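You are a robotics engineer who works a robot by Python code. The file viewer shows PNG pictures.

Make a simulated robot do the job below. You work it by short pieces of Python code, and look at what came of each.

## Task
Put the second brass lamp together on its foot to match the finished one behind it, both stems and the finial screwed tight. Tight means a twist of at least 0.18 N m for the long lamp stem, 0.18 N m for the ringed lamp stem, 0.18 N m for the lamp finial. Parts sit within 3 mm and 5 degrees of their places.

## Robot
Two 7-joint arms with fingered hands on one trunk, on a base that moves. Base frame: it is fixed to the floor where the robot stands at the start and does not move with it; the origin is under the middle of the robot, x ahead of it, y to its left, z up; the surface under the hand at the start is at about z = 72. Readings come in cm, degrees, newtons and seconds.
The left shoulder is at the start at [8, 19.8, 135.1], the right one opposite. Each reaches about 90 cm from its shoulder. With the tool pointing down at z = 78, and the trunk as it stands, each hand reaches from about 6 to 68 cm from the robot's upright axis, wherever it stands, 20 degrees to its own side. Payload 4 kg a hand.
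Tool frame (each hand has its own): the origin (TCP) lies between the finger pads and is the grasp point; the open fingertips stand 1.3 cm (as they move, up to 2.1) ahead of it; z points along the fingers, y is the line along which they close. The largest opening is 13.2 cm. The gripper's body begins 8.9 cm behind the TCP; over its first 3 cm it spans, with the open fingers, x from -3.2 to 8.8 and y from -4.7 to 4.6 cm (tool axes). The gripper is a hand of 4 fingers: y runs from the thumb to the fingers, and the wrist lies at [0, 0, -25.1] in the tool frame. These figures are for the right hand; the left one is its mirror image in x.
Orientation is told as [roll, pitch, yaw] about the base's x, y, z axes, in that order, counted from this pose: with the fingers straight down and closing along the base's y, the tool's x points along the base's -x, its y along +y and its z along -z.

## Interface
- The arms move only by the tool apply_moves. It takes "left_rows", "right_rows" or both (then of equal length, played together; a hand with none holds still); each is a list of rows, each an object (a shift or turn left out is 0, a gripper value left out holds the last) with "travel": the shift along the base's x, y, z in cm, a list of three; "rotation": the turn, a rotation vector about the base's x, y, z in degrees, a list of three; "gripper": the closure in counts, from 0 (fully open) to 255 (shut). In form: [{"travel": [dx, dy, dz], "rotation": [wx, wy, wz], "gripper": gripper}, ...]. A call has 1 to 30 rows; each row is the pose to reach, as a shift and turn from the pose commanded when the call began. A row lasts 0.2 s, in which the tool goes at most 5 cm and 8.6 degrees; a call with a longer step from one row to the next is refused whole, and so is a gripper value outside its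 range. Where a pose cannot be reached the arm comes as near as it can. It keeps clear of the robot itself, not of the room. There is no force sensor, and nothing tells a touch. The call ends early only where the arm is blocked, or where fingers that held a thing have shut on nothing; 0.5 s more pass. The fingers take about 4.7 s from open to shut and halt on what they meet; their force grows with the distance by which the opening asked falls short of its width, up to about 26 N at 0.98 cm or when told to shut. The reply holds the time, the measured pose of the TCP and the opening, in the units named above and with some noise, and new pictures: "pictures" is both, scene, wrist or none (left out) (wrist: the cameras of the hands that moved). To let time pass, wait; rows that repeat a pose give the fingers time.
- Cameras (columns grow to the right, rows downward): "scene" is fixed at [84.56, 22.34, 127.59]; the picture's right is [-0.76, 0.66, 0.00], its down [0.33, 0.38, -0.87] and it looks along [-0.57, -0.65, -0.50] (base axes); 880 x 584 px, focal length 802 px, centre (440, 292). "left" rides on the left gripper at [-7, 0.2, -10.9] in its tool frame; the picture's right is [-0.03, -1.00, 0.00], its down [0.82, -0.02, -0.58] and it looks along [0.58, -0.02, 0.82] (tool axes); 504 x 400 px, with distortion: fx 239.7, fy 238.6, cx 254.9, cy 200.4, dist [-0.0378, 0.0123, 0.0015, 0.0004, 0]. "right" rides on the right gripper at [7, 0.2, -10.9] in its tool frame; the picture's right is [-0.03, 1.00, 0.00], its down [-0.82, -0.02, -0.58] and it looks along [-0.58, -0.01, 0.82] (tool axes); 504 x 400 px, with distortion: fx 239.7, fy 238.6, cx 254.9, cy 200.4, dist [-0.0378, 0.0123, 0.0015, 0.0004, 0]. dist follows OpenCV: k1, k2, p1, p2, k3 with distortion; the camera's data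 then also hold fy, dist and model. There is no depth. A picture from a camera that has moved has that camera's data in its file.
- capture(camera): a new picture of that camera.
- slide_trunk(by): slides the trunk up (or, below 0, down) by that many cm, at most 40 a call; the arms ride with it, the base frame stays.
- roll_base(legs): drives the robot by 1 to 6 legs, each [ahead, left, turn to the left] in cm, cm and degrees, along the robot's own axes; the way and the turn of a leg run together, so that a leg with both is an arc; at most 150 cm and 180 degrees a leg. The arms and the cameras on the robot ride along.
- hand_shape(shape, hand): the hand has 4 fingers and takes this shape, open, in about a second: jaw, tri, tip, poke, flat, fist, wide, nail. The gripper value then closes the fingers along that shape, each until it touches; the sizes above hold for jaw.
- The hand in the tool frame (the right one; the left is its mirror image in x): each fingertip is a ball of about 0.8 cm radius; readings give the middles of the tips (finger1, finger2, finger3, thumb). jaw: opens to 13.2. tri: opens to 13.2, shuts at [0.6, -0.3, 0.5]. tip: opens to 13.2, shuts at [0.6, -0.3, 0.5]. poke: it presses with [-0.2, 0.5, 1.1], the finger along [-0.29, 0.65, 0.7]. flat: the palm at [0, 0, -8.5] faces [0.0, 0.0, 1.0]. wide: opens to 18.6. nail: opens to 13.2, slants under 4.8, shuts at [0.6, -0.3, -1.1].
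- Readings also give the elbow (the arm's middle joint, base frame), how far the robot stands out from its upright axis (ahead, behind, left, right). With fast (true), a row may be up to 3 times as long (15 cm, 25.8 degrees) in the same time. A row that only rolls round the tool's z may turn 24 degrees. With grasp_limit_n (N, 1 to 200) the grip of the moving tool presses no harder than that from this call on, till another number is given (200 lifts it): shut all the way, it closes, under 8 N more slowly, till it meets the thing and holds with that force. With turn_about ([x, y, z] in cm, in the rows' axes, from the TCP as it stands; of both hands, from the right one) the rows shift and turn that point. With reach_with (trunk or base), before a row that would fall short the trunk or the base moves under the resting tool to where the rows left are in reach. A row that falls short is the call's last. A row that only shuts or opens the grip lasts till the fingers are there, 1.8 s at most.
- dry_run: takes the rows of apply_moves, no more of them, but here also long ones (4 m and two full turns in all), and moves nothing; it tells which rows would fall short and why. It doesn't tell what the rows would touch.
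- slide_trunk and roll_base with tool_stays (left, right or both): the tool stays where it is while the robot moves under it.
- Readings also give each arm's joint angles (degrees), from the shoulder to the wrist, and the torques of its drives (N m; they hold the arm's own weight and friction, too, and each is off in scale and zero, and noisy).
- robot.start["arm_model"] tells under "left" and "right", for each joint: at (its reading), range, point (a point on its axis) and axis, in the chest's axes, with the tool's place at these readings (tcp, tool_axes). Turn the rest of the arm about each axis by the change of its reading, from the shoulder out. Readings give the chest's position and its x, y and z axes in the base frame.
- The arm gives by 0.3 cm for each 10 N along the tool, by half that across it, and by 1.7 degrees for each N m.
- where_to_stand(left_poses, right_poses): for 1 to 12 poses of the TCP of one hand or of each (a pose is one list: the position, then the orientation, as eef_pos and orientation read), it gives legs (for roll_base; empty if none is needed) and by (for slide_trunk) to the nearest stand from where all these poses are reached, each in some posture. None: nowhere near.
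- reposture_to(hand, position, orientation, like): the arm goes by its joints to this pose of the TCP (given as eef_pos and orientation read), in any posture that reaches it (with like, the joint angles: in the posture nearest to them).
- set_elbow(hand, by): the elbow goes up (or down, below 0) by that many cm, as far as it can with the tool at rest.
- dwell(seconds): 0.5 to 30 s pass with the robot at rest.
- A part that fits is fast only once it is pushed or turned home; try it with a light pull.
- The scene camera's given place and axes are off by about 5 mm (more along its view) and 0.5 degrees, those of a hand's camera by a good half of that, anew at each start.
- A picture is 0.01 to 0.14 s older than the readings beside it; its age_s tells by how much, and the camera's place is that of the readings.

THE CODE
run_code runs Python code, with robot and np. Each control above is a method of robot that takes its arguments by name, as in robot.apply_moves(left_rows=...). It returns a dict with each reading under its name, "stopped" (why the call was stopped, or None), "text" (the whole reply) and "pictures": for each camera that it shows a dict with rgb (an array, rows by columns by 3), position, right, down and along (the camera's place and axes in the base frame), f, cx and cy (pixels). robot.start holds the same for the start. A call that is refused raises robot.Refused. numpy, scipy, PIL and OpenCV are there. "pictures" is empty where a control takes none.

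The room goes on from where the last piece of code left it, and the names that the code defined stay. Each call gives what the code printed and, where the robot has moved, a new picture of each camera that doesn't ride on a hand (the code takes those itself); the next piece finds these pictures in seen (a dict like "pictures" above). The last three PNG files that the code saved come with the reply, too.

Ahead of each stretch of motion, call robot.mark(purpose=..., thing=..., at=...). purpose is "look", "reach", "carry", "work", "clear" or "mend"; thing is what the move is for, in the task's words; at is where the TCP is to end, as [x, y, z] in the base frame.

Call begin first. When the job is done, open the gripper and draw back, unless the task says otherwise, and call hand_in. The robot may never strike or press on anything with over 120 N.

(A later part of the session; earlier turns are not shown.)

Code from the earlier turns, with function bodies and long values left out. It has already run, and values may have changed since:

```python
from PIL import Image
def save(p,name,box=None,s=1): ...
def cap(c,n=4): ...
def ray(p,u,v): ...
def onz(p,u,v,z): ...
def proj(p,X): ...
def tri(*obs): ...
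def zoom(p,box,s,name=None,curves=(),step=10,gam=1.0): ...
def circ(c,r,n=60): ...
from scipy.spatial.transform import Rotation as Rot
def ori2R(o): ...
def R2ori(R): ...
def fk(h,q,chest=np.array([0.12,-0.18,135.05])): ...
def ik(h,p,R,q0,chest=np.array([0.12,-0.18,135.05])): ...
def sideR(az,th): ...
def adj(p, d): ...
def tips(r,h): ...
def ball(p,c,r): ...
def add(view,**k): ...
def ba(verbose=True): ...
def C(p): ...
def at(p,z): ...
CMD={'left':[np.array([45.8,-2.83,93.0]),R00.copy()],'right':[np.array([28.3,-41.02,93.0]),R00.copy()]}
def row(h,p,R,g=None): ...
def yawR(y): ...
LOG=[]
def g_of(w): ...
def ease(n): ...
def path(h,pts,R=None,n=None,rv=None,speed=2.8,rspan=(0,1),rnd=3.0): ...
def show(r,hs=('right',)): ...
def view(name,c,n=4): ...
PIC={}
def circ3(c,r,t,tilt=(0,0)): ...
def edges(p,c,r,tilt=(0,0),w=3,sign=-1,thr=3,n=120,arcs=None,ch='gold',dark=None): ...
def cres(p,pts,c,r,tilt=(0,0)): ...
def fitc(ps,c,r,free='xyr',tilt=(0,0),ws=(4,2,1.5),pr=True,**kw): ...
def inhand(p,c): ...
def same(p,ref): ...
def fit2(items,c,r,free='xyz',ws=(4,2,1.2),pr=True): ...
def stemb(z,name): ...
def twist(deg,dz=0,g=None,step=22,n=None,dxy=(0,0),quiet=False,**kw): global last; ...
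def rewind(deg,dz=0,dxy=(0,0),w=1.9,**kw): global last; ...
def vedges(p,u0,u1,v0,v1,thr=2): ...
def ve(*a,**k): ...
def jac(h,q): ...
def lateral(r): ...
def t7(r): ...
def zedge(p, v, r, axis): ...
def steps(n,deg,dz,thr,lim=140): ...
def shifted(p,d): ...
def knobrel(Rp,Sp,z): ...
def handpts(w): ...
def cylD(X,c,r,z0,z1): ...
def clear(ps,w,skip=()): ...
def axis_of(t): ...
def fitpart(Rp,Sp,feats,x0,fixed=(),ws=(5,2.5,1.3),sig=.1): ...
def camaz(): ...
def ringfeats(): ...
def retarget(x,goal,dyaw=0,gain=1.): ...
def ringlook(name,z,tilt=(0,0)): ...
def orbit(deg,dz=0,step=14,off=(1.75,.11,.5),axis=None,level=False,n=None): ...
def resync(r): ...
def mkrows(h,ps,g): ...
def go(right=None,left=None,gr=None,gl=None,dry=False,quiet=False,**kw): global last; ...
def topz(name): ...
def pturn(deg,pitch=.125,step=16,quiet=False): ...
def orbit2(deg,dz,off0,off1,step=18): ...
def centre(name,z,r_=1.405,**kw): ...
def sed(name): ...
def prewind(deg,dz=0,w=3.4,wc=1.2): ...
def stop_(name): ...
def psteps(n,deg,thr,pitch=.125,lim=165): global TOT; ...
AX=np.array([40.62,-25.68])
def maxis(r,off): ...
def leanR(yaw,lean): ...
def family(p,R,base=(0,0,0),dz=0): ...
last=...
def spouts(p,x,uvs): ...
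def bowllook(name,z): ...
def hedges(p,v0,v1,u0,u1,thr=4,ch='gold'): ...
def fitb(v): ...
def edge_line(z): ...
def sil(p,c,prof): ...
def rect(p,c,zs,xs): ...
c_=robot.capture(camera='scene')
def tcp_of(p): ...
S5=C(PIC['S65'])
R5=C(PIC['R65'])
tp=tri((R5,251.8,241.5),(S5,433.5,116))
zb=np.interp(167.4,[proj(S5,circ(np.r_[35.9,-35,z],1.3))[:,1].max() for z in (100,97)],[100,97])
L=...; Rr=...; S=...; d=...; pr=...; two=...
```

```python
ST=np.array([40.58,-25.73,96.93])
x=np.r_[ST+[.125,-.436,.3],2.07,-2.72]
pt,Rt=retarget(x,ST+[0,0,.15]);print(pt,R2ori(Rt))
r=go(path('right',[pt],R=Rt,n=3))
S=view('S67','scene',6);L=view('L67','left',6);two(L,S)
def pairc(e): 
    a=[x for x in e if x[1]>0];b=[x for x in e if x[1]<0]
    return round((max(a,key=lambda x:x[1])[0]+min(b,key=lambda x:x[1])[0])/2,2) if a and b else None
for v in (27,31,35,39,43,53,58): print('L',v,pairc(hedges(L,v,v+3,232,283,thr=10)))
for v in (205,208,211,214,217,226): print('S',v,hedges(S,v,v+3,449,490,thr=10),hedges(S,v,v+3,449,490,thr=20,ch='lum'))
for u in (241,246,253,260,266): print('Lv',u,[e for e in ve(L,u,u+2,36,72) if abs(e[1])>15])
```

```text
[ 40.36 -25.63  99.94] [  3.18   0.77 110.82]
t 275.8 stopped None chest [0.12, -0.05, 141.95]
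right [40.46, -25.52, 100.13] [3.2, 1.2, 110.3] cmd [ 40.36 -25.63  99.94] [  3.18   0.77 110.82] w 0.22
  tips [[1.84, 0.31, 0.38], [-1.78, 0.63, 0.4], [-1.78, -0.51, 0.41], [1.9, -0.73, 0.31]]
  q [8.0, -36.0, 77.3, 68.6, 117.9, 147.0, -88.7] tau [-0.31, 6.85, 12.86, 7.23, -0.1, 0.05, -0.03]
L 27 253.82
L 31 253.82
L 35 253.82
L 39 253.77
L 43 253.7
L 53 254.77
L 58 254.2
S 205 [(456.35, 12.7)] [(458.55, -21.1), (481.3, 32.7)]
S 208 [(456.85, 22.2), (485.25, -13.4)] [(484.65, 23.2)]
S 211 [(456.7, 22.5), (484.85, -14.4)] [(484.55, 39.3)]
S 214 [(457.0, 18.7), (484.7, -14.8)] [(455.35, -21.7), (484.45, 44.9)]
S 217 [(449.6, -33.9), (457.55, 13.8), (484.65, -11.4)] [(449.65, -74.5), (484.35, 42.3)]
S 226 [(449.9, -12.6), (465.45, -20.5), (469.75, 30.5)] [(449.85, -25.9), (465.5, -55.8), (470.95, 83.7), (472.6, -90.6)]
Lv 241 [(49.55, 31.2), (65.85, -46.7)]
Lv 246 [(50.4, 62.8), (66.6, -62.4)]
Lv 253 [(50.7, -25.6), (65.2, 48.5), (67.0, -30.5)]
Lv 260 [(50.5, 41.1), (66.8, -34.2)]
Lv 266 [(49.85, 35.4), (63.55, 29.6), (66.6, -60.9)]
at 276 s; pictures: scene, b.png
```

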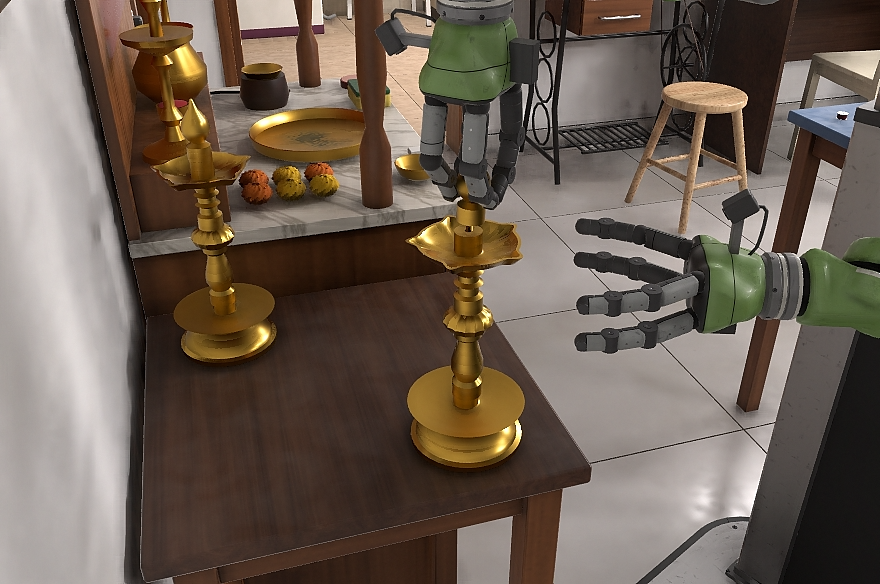

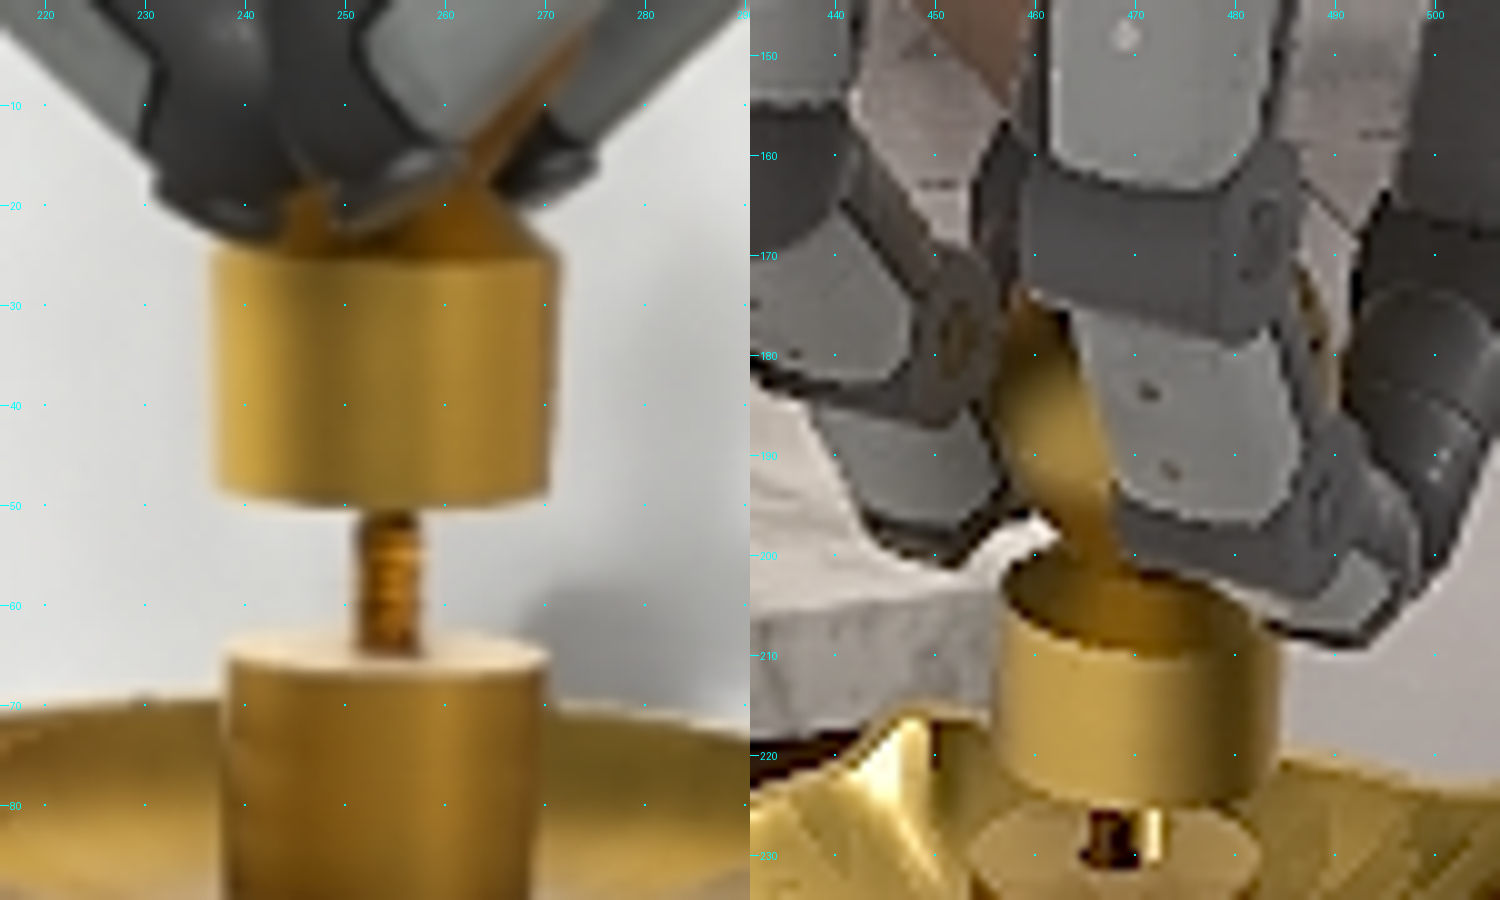

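```python
p0,R0=CMD['right']
r=go([(p0+[0.01,-.11,dz],R0) for dz in (-.03,-.15,-.35,-.55,-.62)])
def look(tag,pr=True):
    global S,L,Rr
    S=view('S'+tag,'scene',6);L=view('L'+tag,'left',6);Rr=view('R'+tag,'right',3);two(L,S)
    if pr:
        print('L',[(v,pairc(hedges(L,v,v+3,232,283,thr=10))) for v in (38,42,46,50,54,69)])
        for u in (241,246,260,266): print('Lv',u,[e for e in ve(L,u,u+2,25,72) if abs(e[1])>10])
look('68')
```

```text
t 277.2 stopped None chest [0.12, -0.06, 141.95]
right [40.31, -25.69, 99.55] [3.2, 1.2, 110.3] cmd [ 40.37 -25.74  99.32] [  3.18   0.77 110.82] w 0.22
  tips [[1.84, 0.31, 0.38], [-1.78, 0.63, 0.4], [-1.78, -0.51, 0.41], [1.9, -0.73, 0.31]]
  q [8.3, -35.6, 75.9, 69.2, 118.7, 145.9, -88.0] tau [-0.07, 6.76, 13.45, 7.33, -0.11, -0.05, 0.01]
L [(38, 255.27), (42, 255.18), (46, 255.1), (50, 255.03), (54, 254.95), (69, 254.25)]
Lv 241 [(30.35, 14.7), (33.7, 54.0), (57.3, 17.9), (65.8, -41.4)]
Lv 246 [(34.5, 19.5), (58.3, 52.4), (66.6, -58.5)]
Lv 260 [(25.55, 10.6), (35.4, 30.9), (58.9, 29.1), (62.55, 12.2), (67.0, -30.4)]
Lv 266 [(28.5, 15.7), (35.35, 23.4), (58.45, 25.2), (63.5, 34.0), (66.6, -56.4)]
at 277 s; pictures: scene, b.png
```

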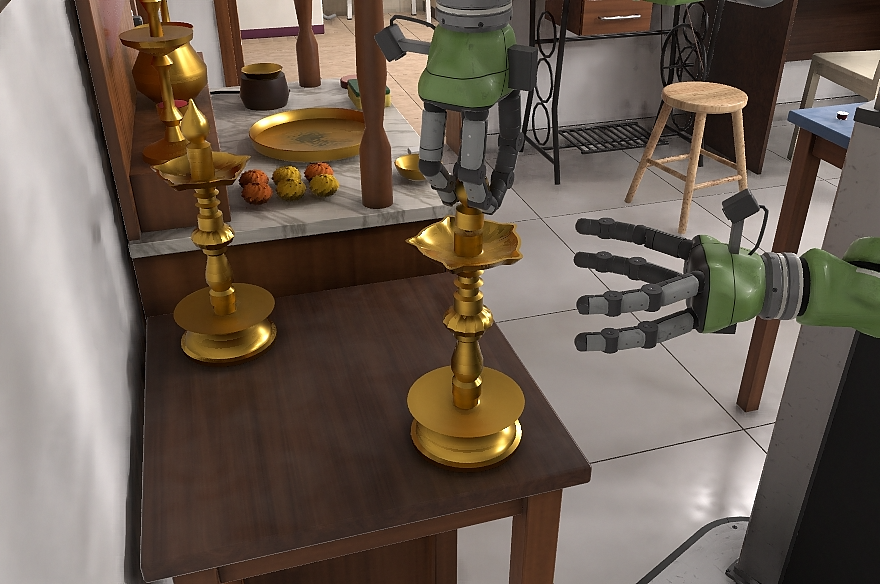

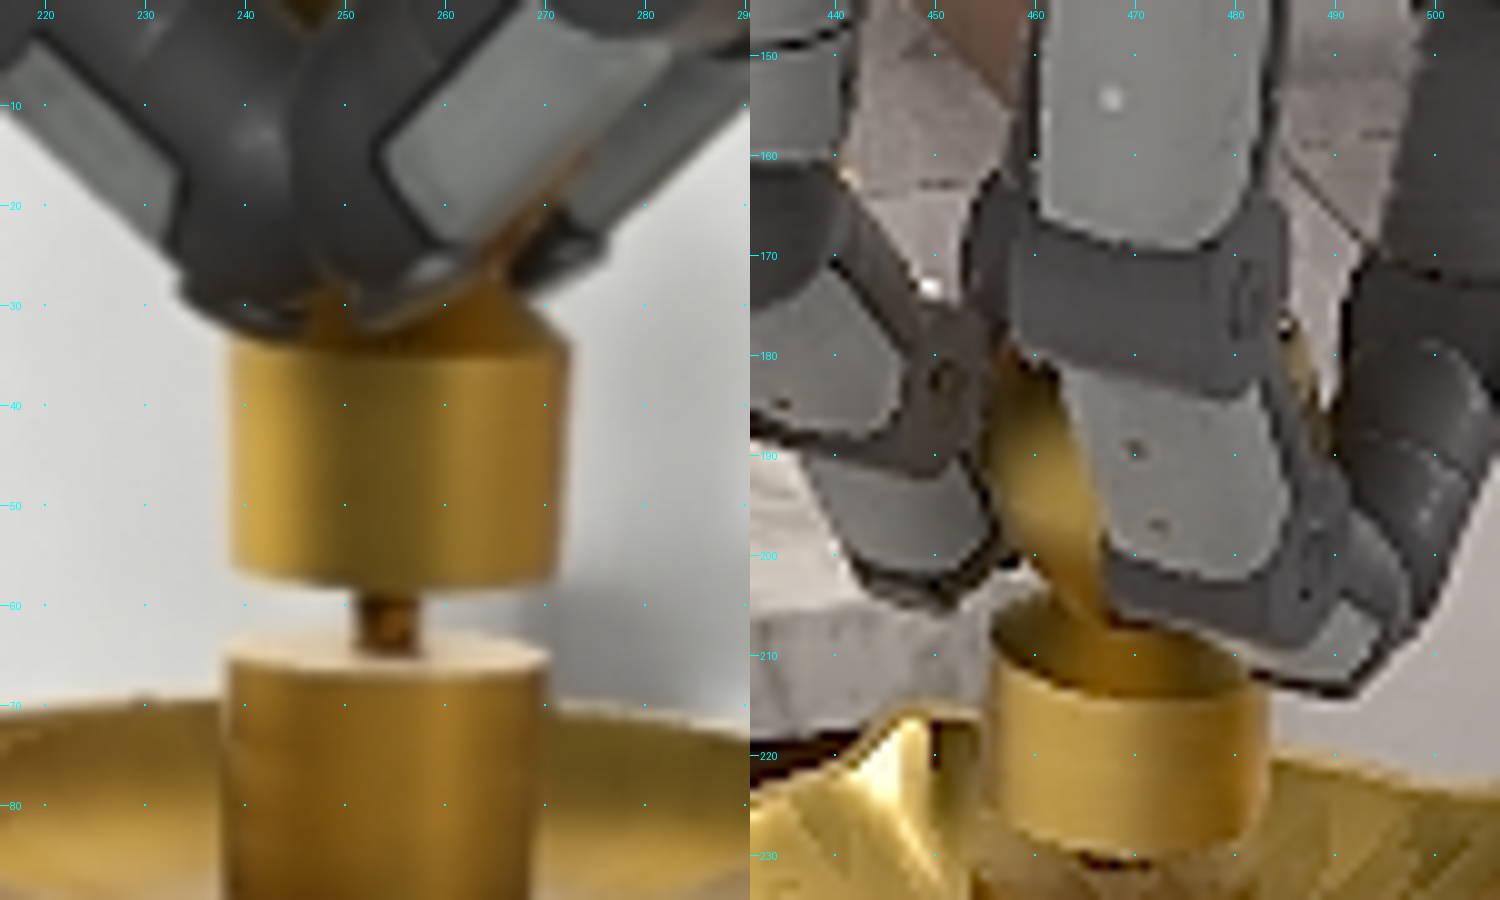

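```python
FO=np.array([.05,-.02,-.45])
robot.mark(purpose='work',thing='lamp finial',at=[float(AX[0]),float(AX[1]),99.3])
pr=orbit(-125,-.11,off=FO,step=18);d=go(pr,dry=True)
if 'every row' in d['text']:
    r=go(pr,fast=True);print(lateral(r),r["right joints allow a turn about the tool's z of"])
    look('69')
    W=Image.new('RGB',(1400,840))
    for i,k in enumerate(['R68','R69']): W.paste(zoom(PIC[k],(200,130,300,250),7,step=20,gam=.7),(i*700,0))
    W.save('d.png')
```

```text
9 every row is in reach
t 279.4 stopped None chest [0.27, -0.09, 142.44]
right [40.56, -25.73, 99.51] [3.5, 1.4, -14.9] cmd [ 40.48 -25.73  99.21] [  3.18   0.77 -14.18] w 0.22
  tips [[1.84, 0.31, 0.38], [-1.78, 0.63, 0.4], [-1.8, -0.34, 0.42], [1.9, -0.73, 0.31]]
  q [12.9, -26.6, 57.8, 84.3, 114.6, 158.7, 24.3] tau [0.2, 6.94, 11.79, 6.7, -0.04, 0.27, -0.04]
[-4.97  0.69  0.05] [150.0, -110.0]
L [(38, 255.8), (42, 255.7), (46, 255.52), (50, 255.38), (54, 255.35), (69, 254.48)]
Lv 241 [(28.2, 36.1), (30.3, -20.9), (32.5, 56.2), (56.4, 20.2), (65.8, -45.5)]
Lv 246 [(25.8, -27.9), (27.75, 11.5), (32.65, 24.9), (57.1, 37.8), (66.6, -65.3)]
Lv 260 [(28.35, -12.4), (33.45, 62.0), (57.65, 22.1), (67.2, -31.7)]
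Lv 266 [(26.45, -20.2), (33.8, 36.1), (57.6, 21.0), (63.55, 34.2), (66.6, -56.8)]
at 279 s; pictures: scene, b.png, d.png
```

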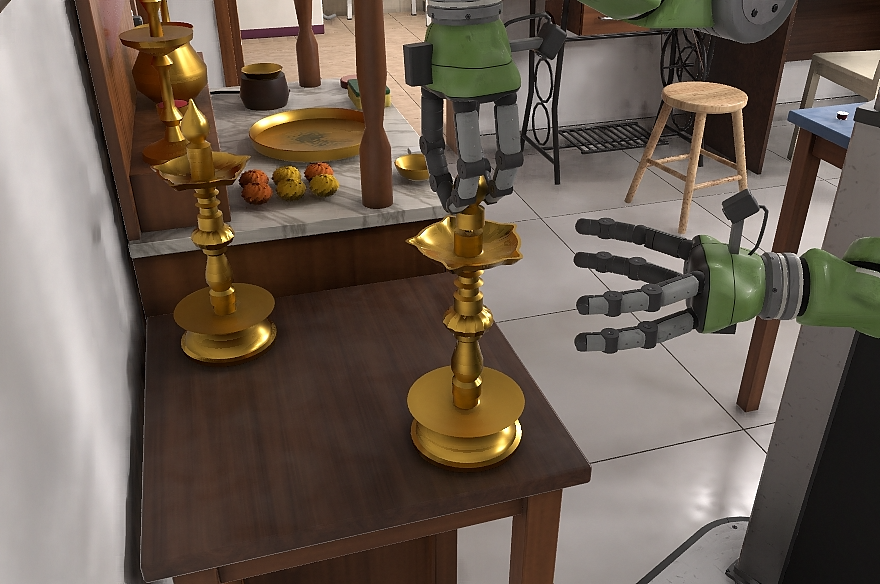

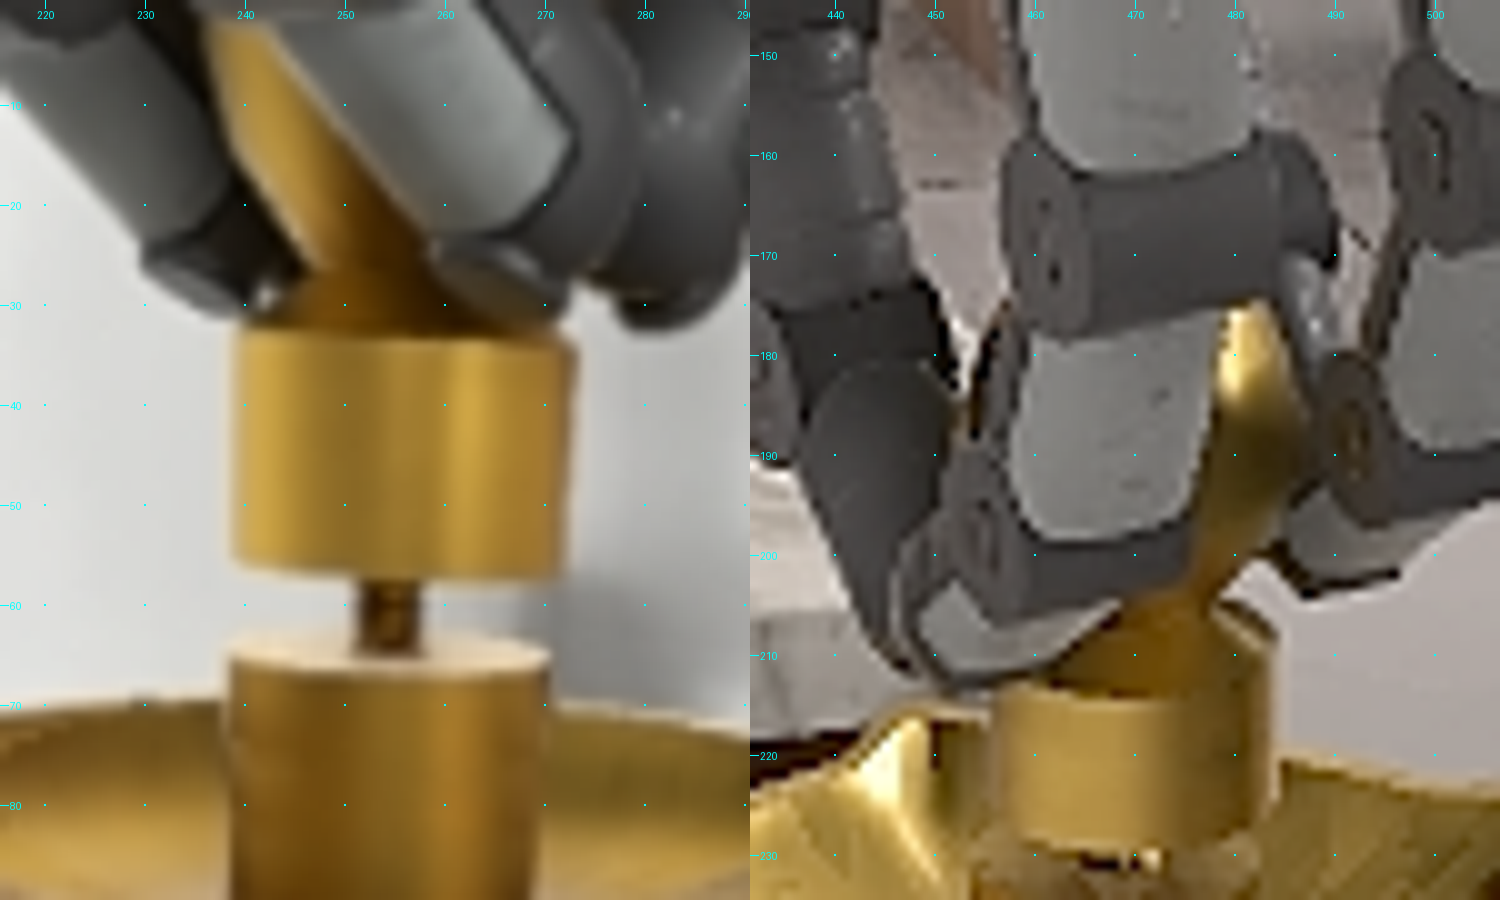

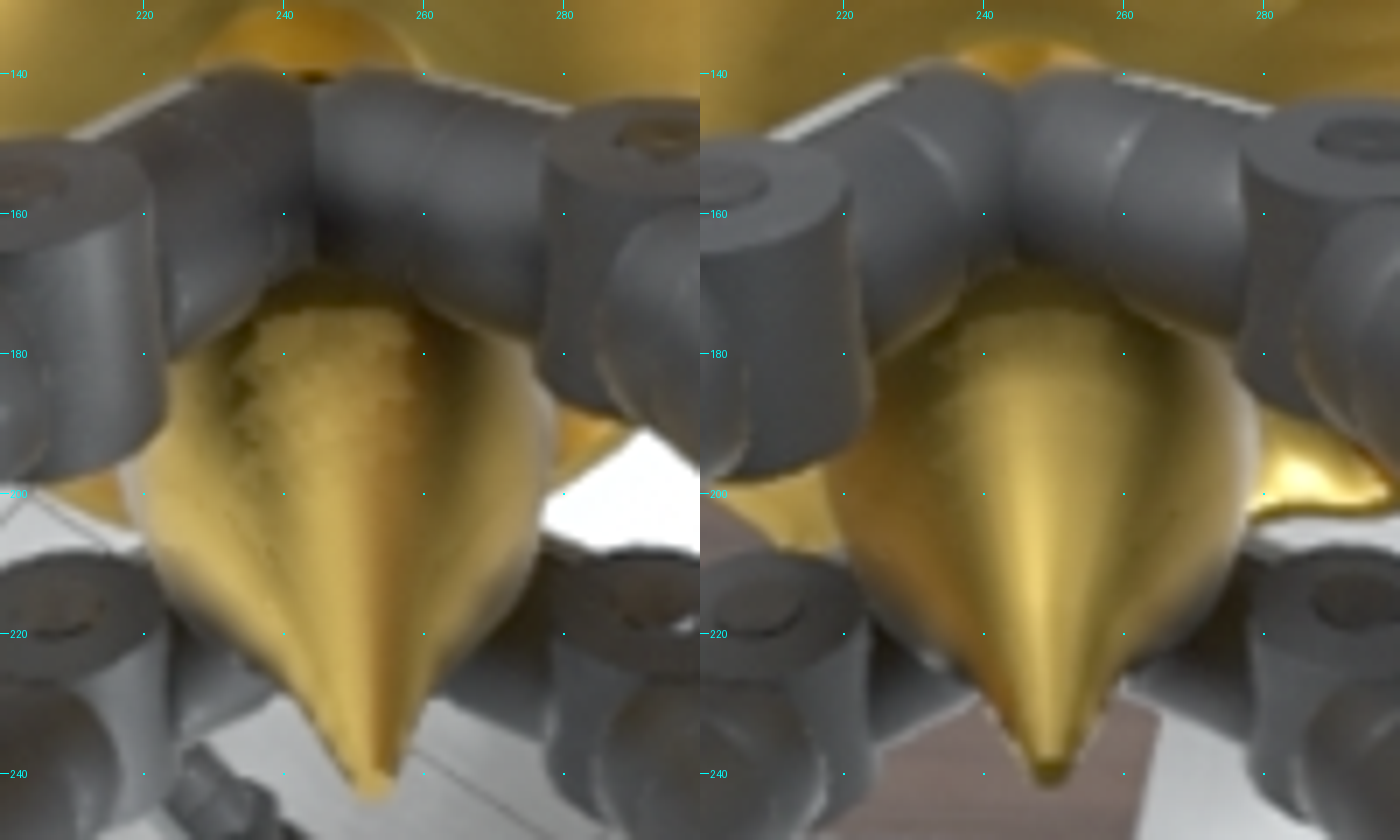

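```python
pr=orbit(-45,-.22,off=FO,step=15);d=go(pr,dry=True)
def tipuv(p):
    return None
def cmpR(a,b):
    W=Image.new('RGB',(1400,840))
    for i,k in enumerate([a,b]): W.paste(zoom(PIC['R'+k],(200,135,300,255),7,step=20,gam=.7),(i*700,0))
    W.save('d.png')
if 'every row' in d['text']:
    r=go(pr,fast=True);print(lateral(r),r["right joints allow a turn about the tool's z of"])
    look('70');cmpR('69','70')
```

```text
3 every row is in reach
t 280.4 stopped None chest [0.2, -0.04, 142.41]
right [40.59, -25.56, 99.34] [3.0, 1.4, -59.5] cmd [ 40.49 -25.78  98.99] [  3.18   0.77 -59.18] w 0.24
  tips [[1.81, 0.18, 0.25], [-1.78, 0.63, 0.4], [-1.8, -0.34, 0.42], [1.9, -0.73, 0.31]]
  q [12.5, -26.7, 54.0, 89.0, 118.4, 153.6, 73.7] tau [0.74, 7.64, 12.4, 7.91, 0.07, 0.06, -0.02]
[-1.11  0.2   0.03] [100.0, -140.0]
L [(38, 255.28), (42, 255.22), (46, 255.18), (50, 255.1), (54, 254.98), (69, None)]
Lv 241 [(31.75, 61.8), (34.3, -28.2), (36.65, 25.8), (59.65, 16.4), (65.7, -27.7)]
Lv 246 [(30.6, 11.8), (34.55, 19.0), (36.7, 20.9), (60.45, 46.8), (66.35, -45.7)]
Lv 260 [(31.45, 11.7), (37.4, 53.2), (61.3, 18.6), (66.7, -23.4)]
Lv 266 [(27.4, 22.3), (29.55, -14.3), (31.45, 10.9), (37.5, 34.4), (61.1, 17.0), (63.35, 13.7), (66.55, -44.3)]
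at 280 s; pictures: scene, b.png, d.png
```

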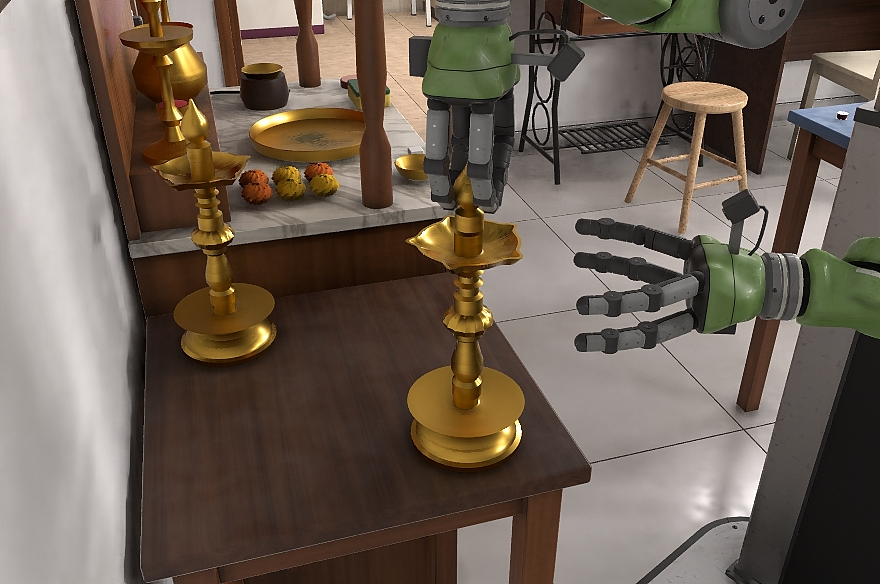

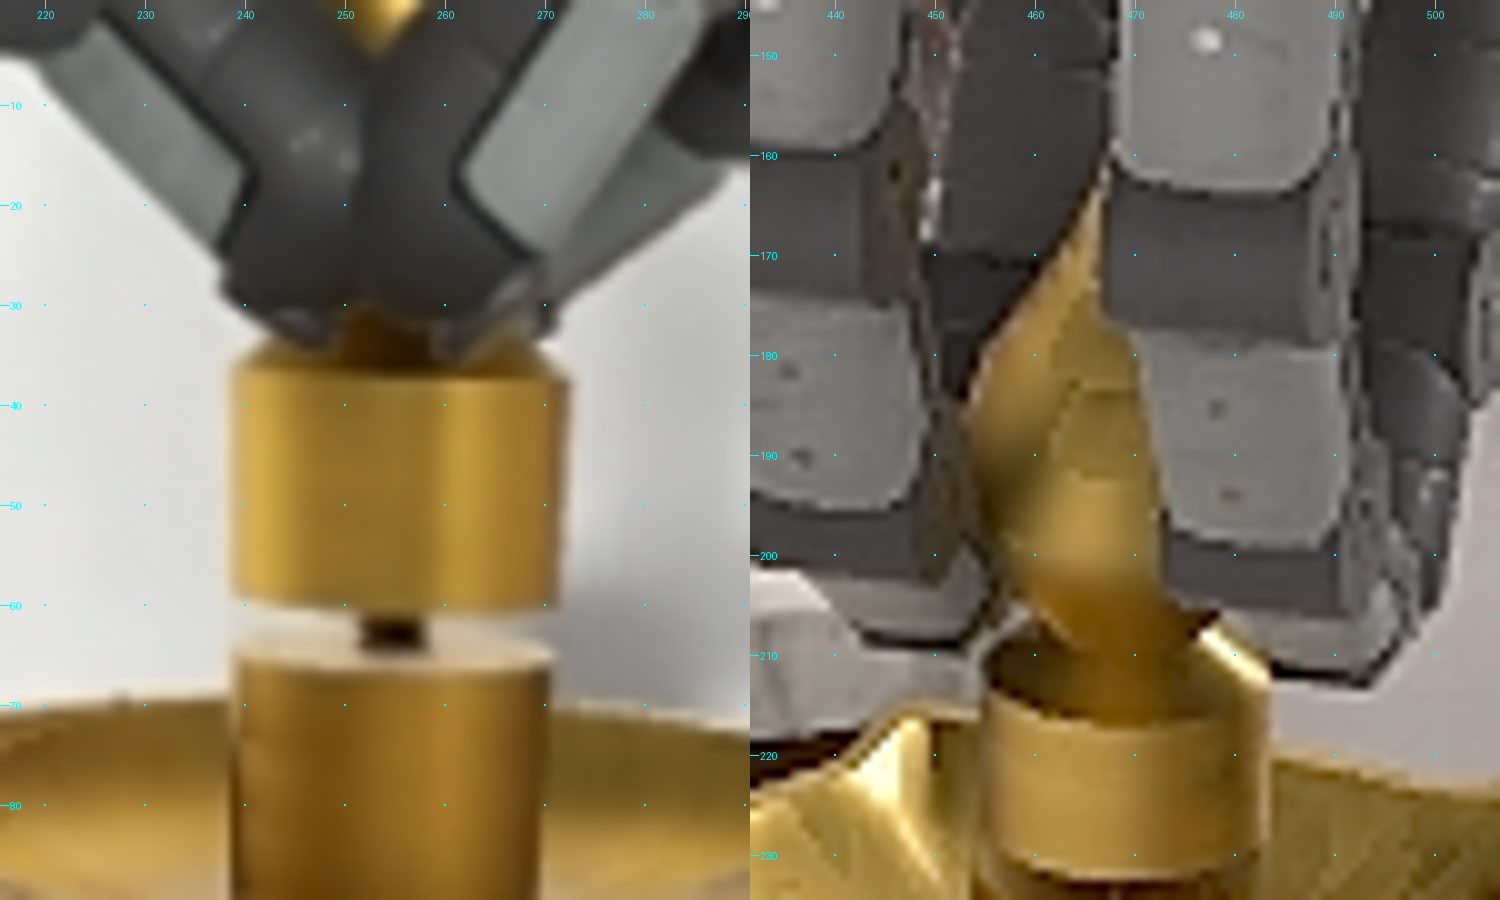

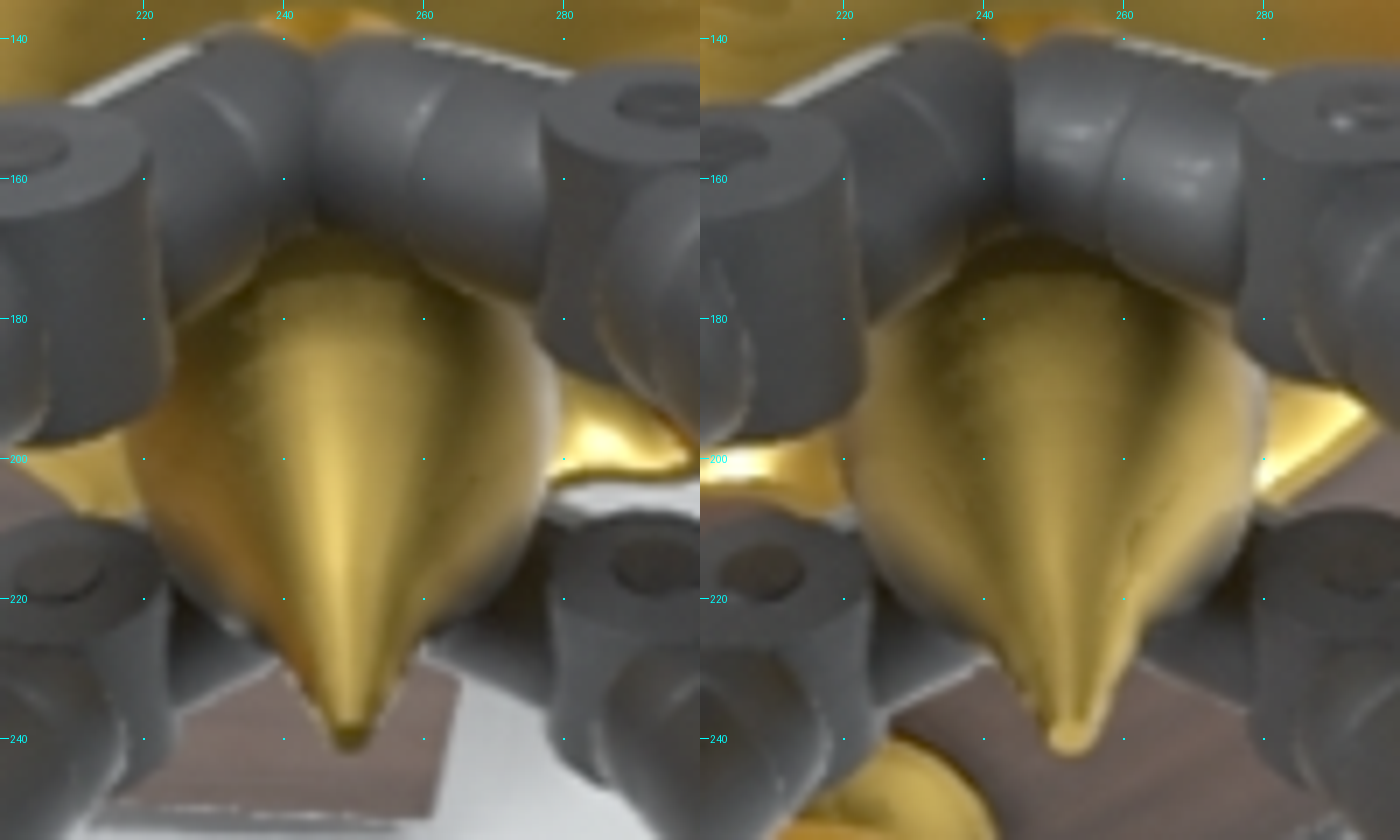

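```python
pr=orbit(-75,-.13,off=FO,step=15,level=True);d=go(pr,dry=True)
if 'every row' in d['text']:
    r=go(pr,fast=True);print(lateral(r),r["right joints allow a turn about the tool's z of"])
    look('71');cmpR('70','71')
```

```text
7 every row is in reach
t 282.3 stopped None chest [0.2, -0.05, 142.41]
right [40.56, -25.6, 99.31] [-0.1, 0.3, -134.6] cmd [ 40.41 -25.82  98.86] [   0.      0.   -134.21] w 0.24
  tips [[1.81, 0.23, 0.33], [-1.78, 0.63, 0.4], [-1.8, -0.34, 0.42], [1.9, -0.73, 0.31]]
  q [10.4, -21.3, 46.4, 93.3, 105.1, 164.9, 139.1] tau [1.87, 6.85, 10.66, 6.64, -0.86, -0.46, 0.03]
[-7.88 -2.66 -0.02] [30.0, -140.0]
L [(38, 255.08), (42, 255.07), (46, 255.0), (50, 254.85), (54, 254.68), (69, 254.57)]
Lv 241 [(25.65, 13.3), (34.3, -45.0), (36.9, 36.2), (60.4, 22.7), (62.55, -12.5), (65.75, -28.9)]
Lv 246 [(29.2, 14.2), (31.3, -24.9), (37.4, 34.5), (60.85, 47.4), (62.9, -16.2), (66.5, -44.8)]
Lv 260 [(31.15, -15.1), (37.85, 48.9), (61.4, 26.6), (66.7, -18.4)]
Lv 266 [(29.1, 46.3), (32.7, -58.1), (37.9, 43.6), (61.4, 27.9), (66.6, -38.6)]
at 282 s; pictures: scene, b.png, d.png
```

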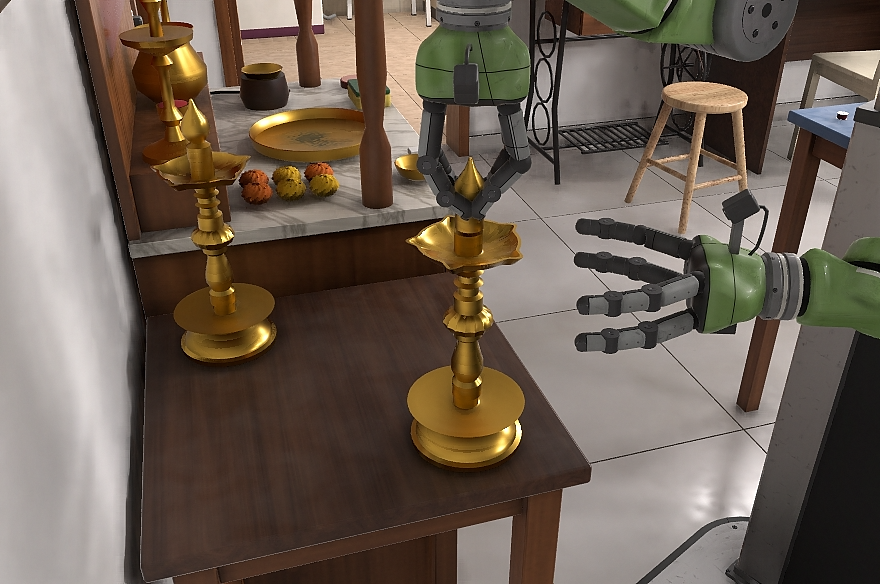

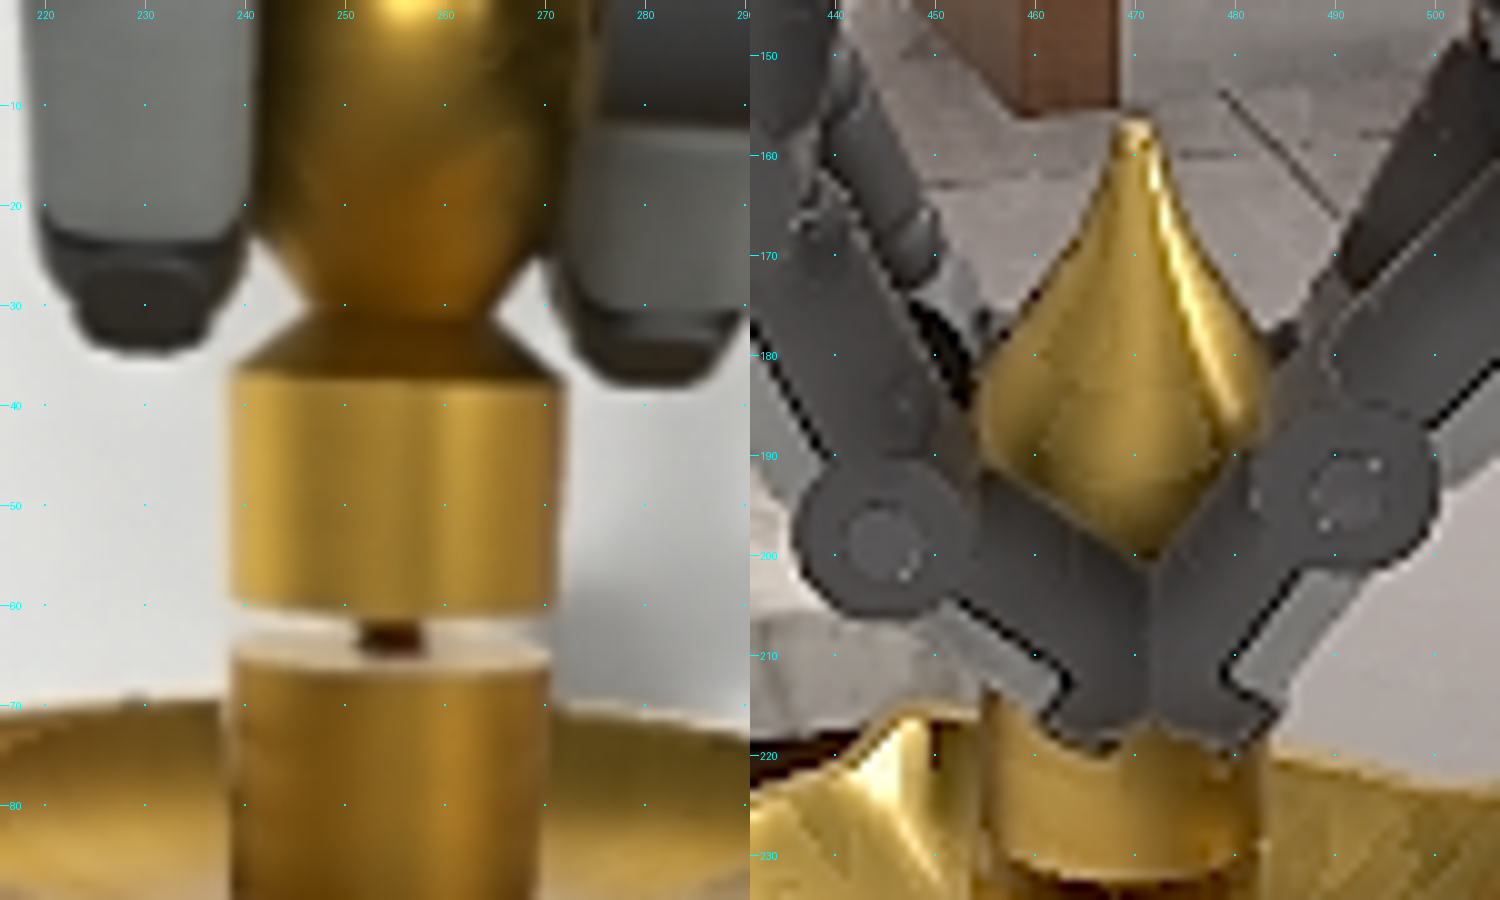

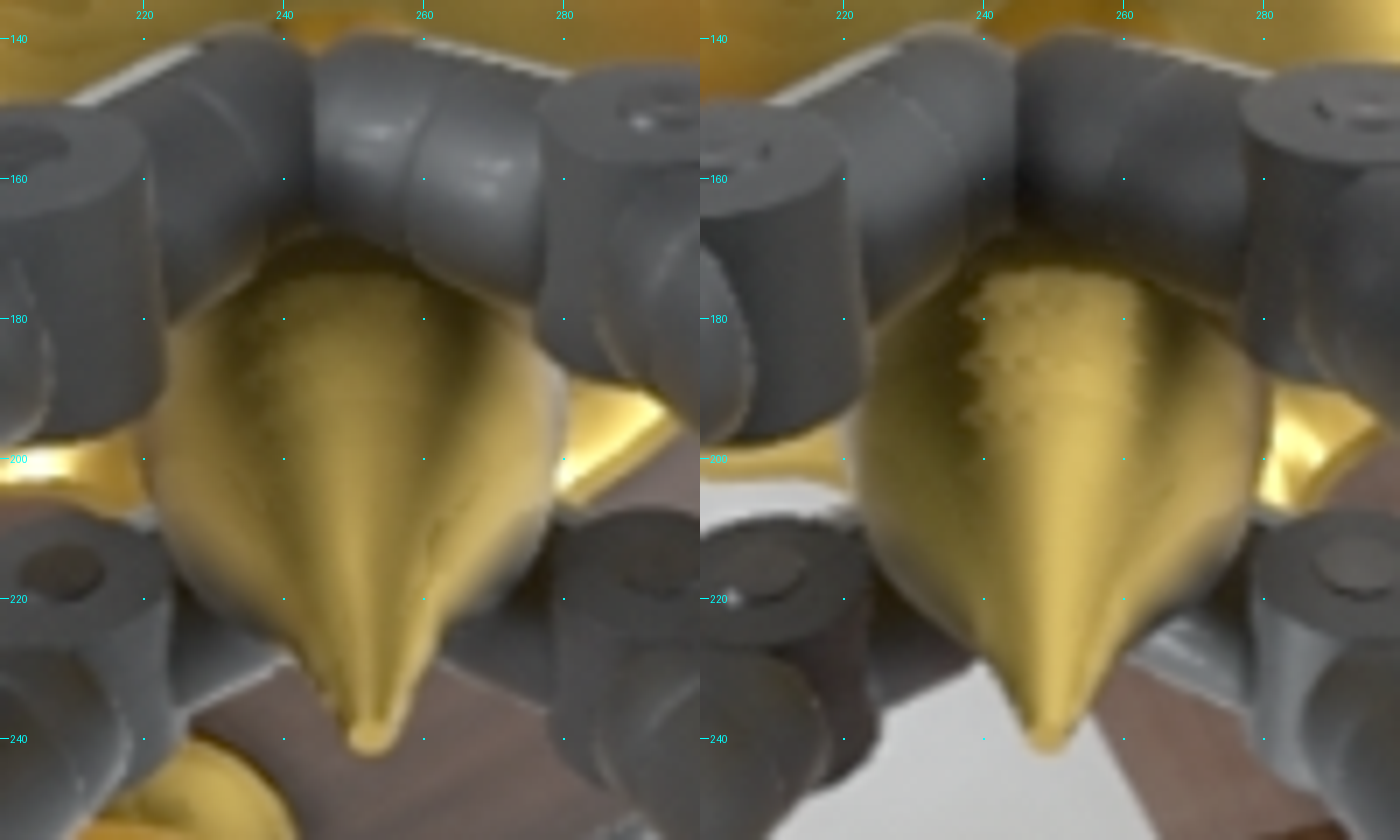

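```python
def rollrows(deg,dz=0,dxy=(0,0),step=23):
    n=int(np.ceil(abs(deg)/step))+1;ww=np.ones(n);ww[0]=ww[-1]=.5;e=np.cumsum(ww)/ww.sum()
    return [{'travel':[float(dxy[0]*s),float(dxy[1]*s),float(dz*s)],'rotation':[0,0,float(deg*s)]} for s in e]
for deg in (180,240,270):
    for dz in (0,.8):
        print(deg,dz,robot.dry_run(right_rows=[{'gripper':g_of(2.1)}]+rollrows(deg,dz))['text'].split('\nright fingertips')[0])
for i in range(19,47): print(i,LOG[i][0]['right_orientation'][2],LOG[i][0]['right_joint angles'],LOG[i][0]["right joints allow a turn about the tool's z of"])
```

```text
180 0 every row is in reach
180 0.8 every row is in reach
240 0 every row is in reach
240 0.8 every row is in reach
270 0 every row is in reach
270 0.8 every row is in reach
19 -166.0 [10.1, -36.7, 71.1, 59.4, 142.1, 114.9, -152.1] [340.0, -20.0]
20 -166.0 [10.3, -35.9, 69.7, 59.0, 143.0, 113.4, -151.4] [330.0, -20.0]
21 -166.1 [10.2, -35.5, 69.3, 58.6, 142.9, 113.2, -151.3] [330.0, -20.0]
22 -118.3 [9.8, -17.1, 31.1, 89.0, 132.9, 129.4, 151.8] [20.0, -330.0]
23 -168.0 [10.1, -34.4, 66.8, 60.0, 142.6, 113.3, -149.4] [330.0, -20.0]
24 -123.4 [10.2, -16.8, 30.0, 89.3, 133.8, 128.4, 157.2] [20.0, -340.0]
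25 -167.8 [10.2, -34.6, 67.6, 59.5, 142.7, 113.4, -149.5] [330.0, -20.0]
26 -123.0 [10.2, -15.9, 28.9, 90.0, 133.3, 129.4, 156.2] [20.0, -340.0]
Traceback (most recent call last):
  File "code97", line 8, in <module>
    for i in range(19,47): print(i,LOG[i][0]['right_orientation'][2],LOG[i][0]['right_joint angles'],LOG[i][0]["right joints allow a turn about the tool's z of"])
                                                                                                     ~~~~~~~~~^^^^^^^^^^^^^^^^^^^^^^^^^^^^^^^^^^^^^^^^^^^^^^^^^^^
KeyError: "right joints allow a turn about the tool's z of"
at 282 s; pictures: scene
```

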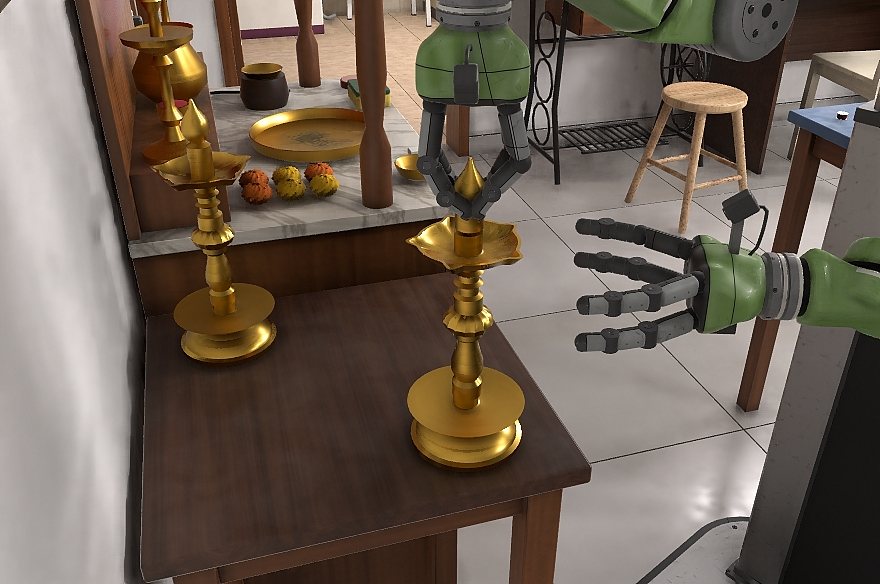

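```python
def rew(deg,dz=0,dxy=(0,0),w=2.1,close=None):
    global last
    rows=[{'gripper':g_of(w)}]+rollrows(deg,dz,dxy)
    if close is not None: rows.append(dict(rows[-1],gripper=close))
    r=robot.apply_moves(right_rows=rows);last=r
    CMD['right']=[CMD['right'][0]+[dxy[0],dxy[1],dz],Rot.from_rotvec([0,0,deg],degrees=True).as_matrix()@CMD['right'][1]]
    LOG.append((r,{h:[CMD[h][0].copy(),CMD[h][1].copy()] for h in CMD}))
    if r['stopped']: print('NOTE',r['text'])
    show(r);print(lateral(r));return r
r=rew(238,.8,(.18,.08))
look('72');cmpR('71','72')
```

```text
NOTE time_s: 285.6
left_eef_pos: [33.19, -17.47, 91.62]
left_orientation: [-5.9, -87.9, -42.4]
left_gripper_width: 13.09
left_shape: jaw
left_fingertips: [[-1.93, 7.38, 0.49], [1.81, 7.43, 0.45], [1.8, -7.39, 0.48], [-1.93, -7.36, 0.52]]
left_joint angles: [-65.5, -11.3, -9.1, 85.0, 29.7, 33.1, 47.8]
left_joint torques: [-0.62, 3.62, 3.07, 5.92, -0.42, 0.57, -0.03]
left_elbow: [5.59, 24.64, 108.97]
right_eef_pos: [40.53, -25.5, 99.89]
right_orientation: [0.2, 0.6, 43.9]
right_gripper_width: 2.2
right_shape: tri
right_fingertips: [[1.75, 1.88, 0.52], [-1.8, 1.98, 0.51], [-1.81, -1.86, 0.5], [1.93, -1.78, 0.47]]
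right_joint angles: [9.9, -38.9, 79.4, 67.8, 126.1, 139.6, -17.5]
right_joint torques: [0.13, 6.1, 11.91, 6.53, -0.04, 0.03, -0.03]
right_elbow: [10.63, -19.97, 119.06]
right joints allow a turn about the tool's z of: [210.0, -20.0]
trunk travel left (down, up): [-83.3, 0.7]
robot x, y, heading: [-0.26, -0.24, 0.1]
stands out: [46.7, 27.5, 32.6, 32.7]
chest position: [0.15, -0.08, 142.46]
chest axes: [[1.0, 0.0, -0.001], [0.0, 1.0, 0.0005], [0.001, -0.0005, 1.0]]
stopped in row 12 (right hand): the arm was blocked (arm near the robot's body); the commanded pose is now the measured one
t 285.6 stopped stopped in row 12 (right hand): the arm was blocked (arm near the robot's body); the commanded pose is now the measured one chest [0.15, -0.08, 142.46]
right [40.53, -25.5, 99.89] [0.2, 0.6, 43.9] cmd [ 40.59 -25.74  99.66] [  0.     0.   103.79] w 2.2
  tips [[1.75, 1.88, 0.52], [-1.8, 1.98, 0.51], [-1.81, -1.86, 0.5], [1.93, -1.78, 0.47]]
  q [9.9, -38.9, 79.4, 67.8, 126.1, 139.6, -17.5] tau [0.13, 6.1, 11.91, 6.53, -0.04, 0.03, -0.03]
[-0.92 -0.04  0.04]
L [(38, 254.55), (42, 254.57), (46, 254.43), (50, 254.4), (54, 254.35), (69, 254.1)]
Lv 241 [(33.75, -47.6), (37.2, 42.6), (60.55, 25.7), (62.7, -15.2), (65.85, -28.7)]
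Lv 246 [(30.7, -19.3), (37.5, 20.7), (61.1, 45.5), (62.9, -12.7), (66.6, -44.0)]
Lv 260 [(38.3, 53.1), (61.45, 25.1), (67.15, -20.2)]
Lv 266 [(28.25, 44.4), (33.25, -51.9), (38.35, 28.3), (61.4, 25.7), (66.6, -44.6)]
at 286 s; pictures: scene, b.png, d.png
```

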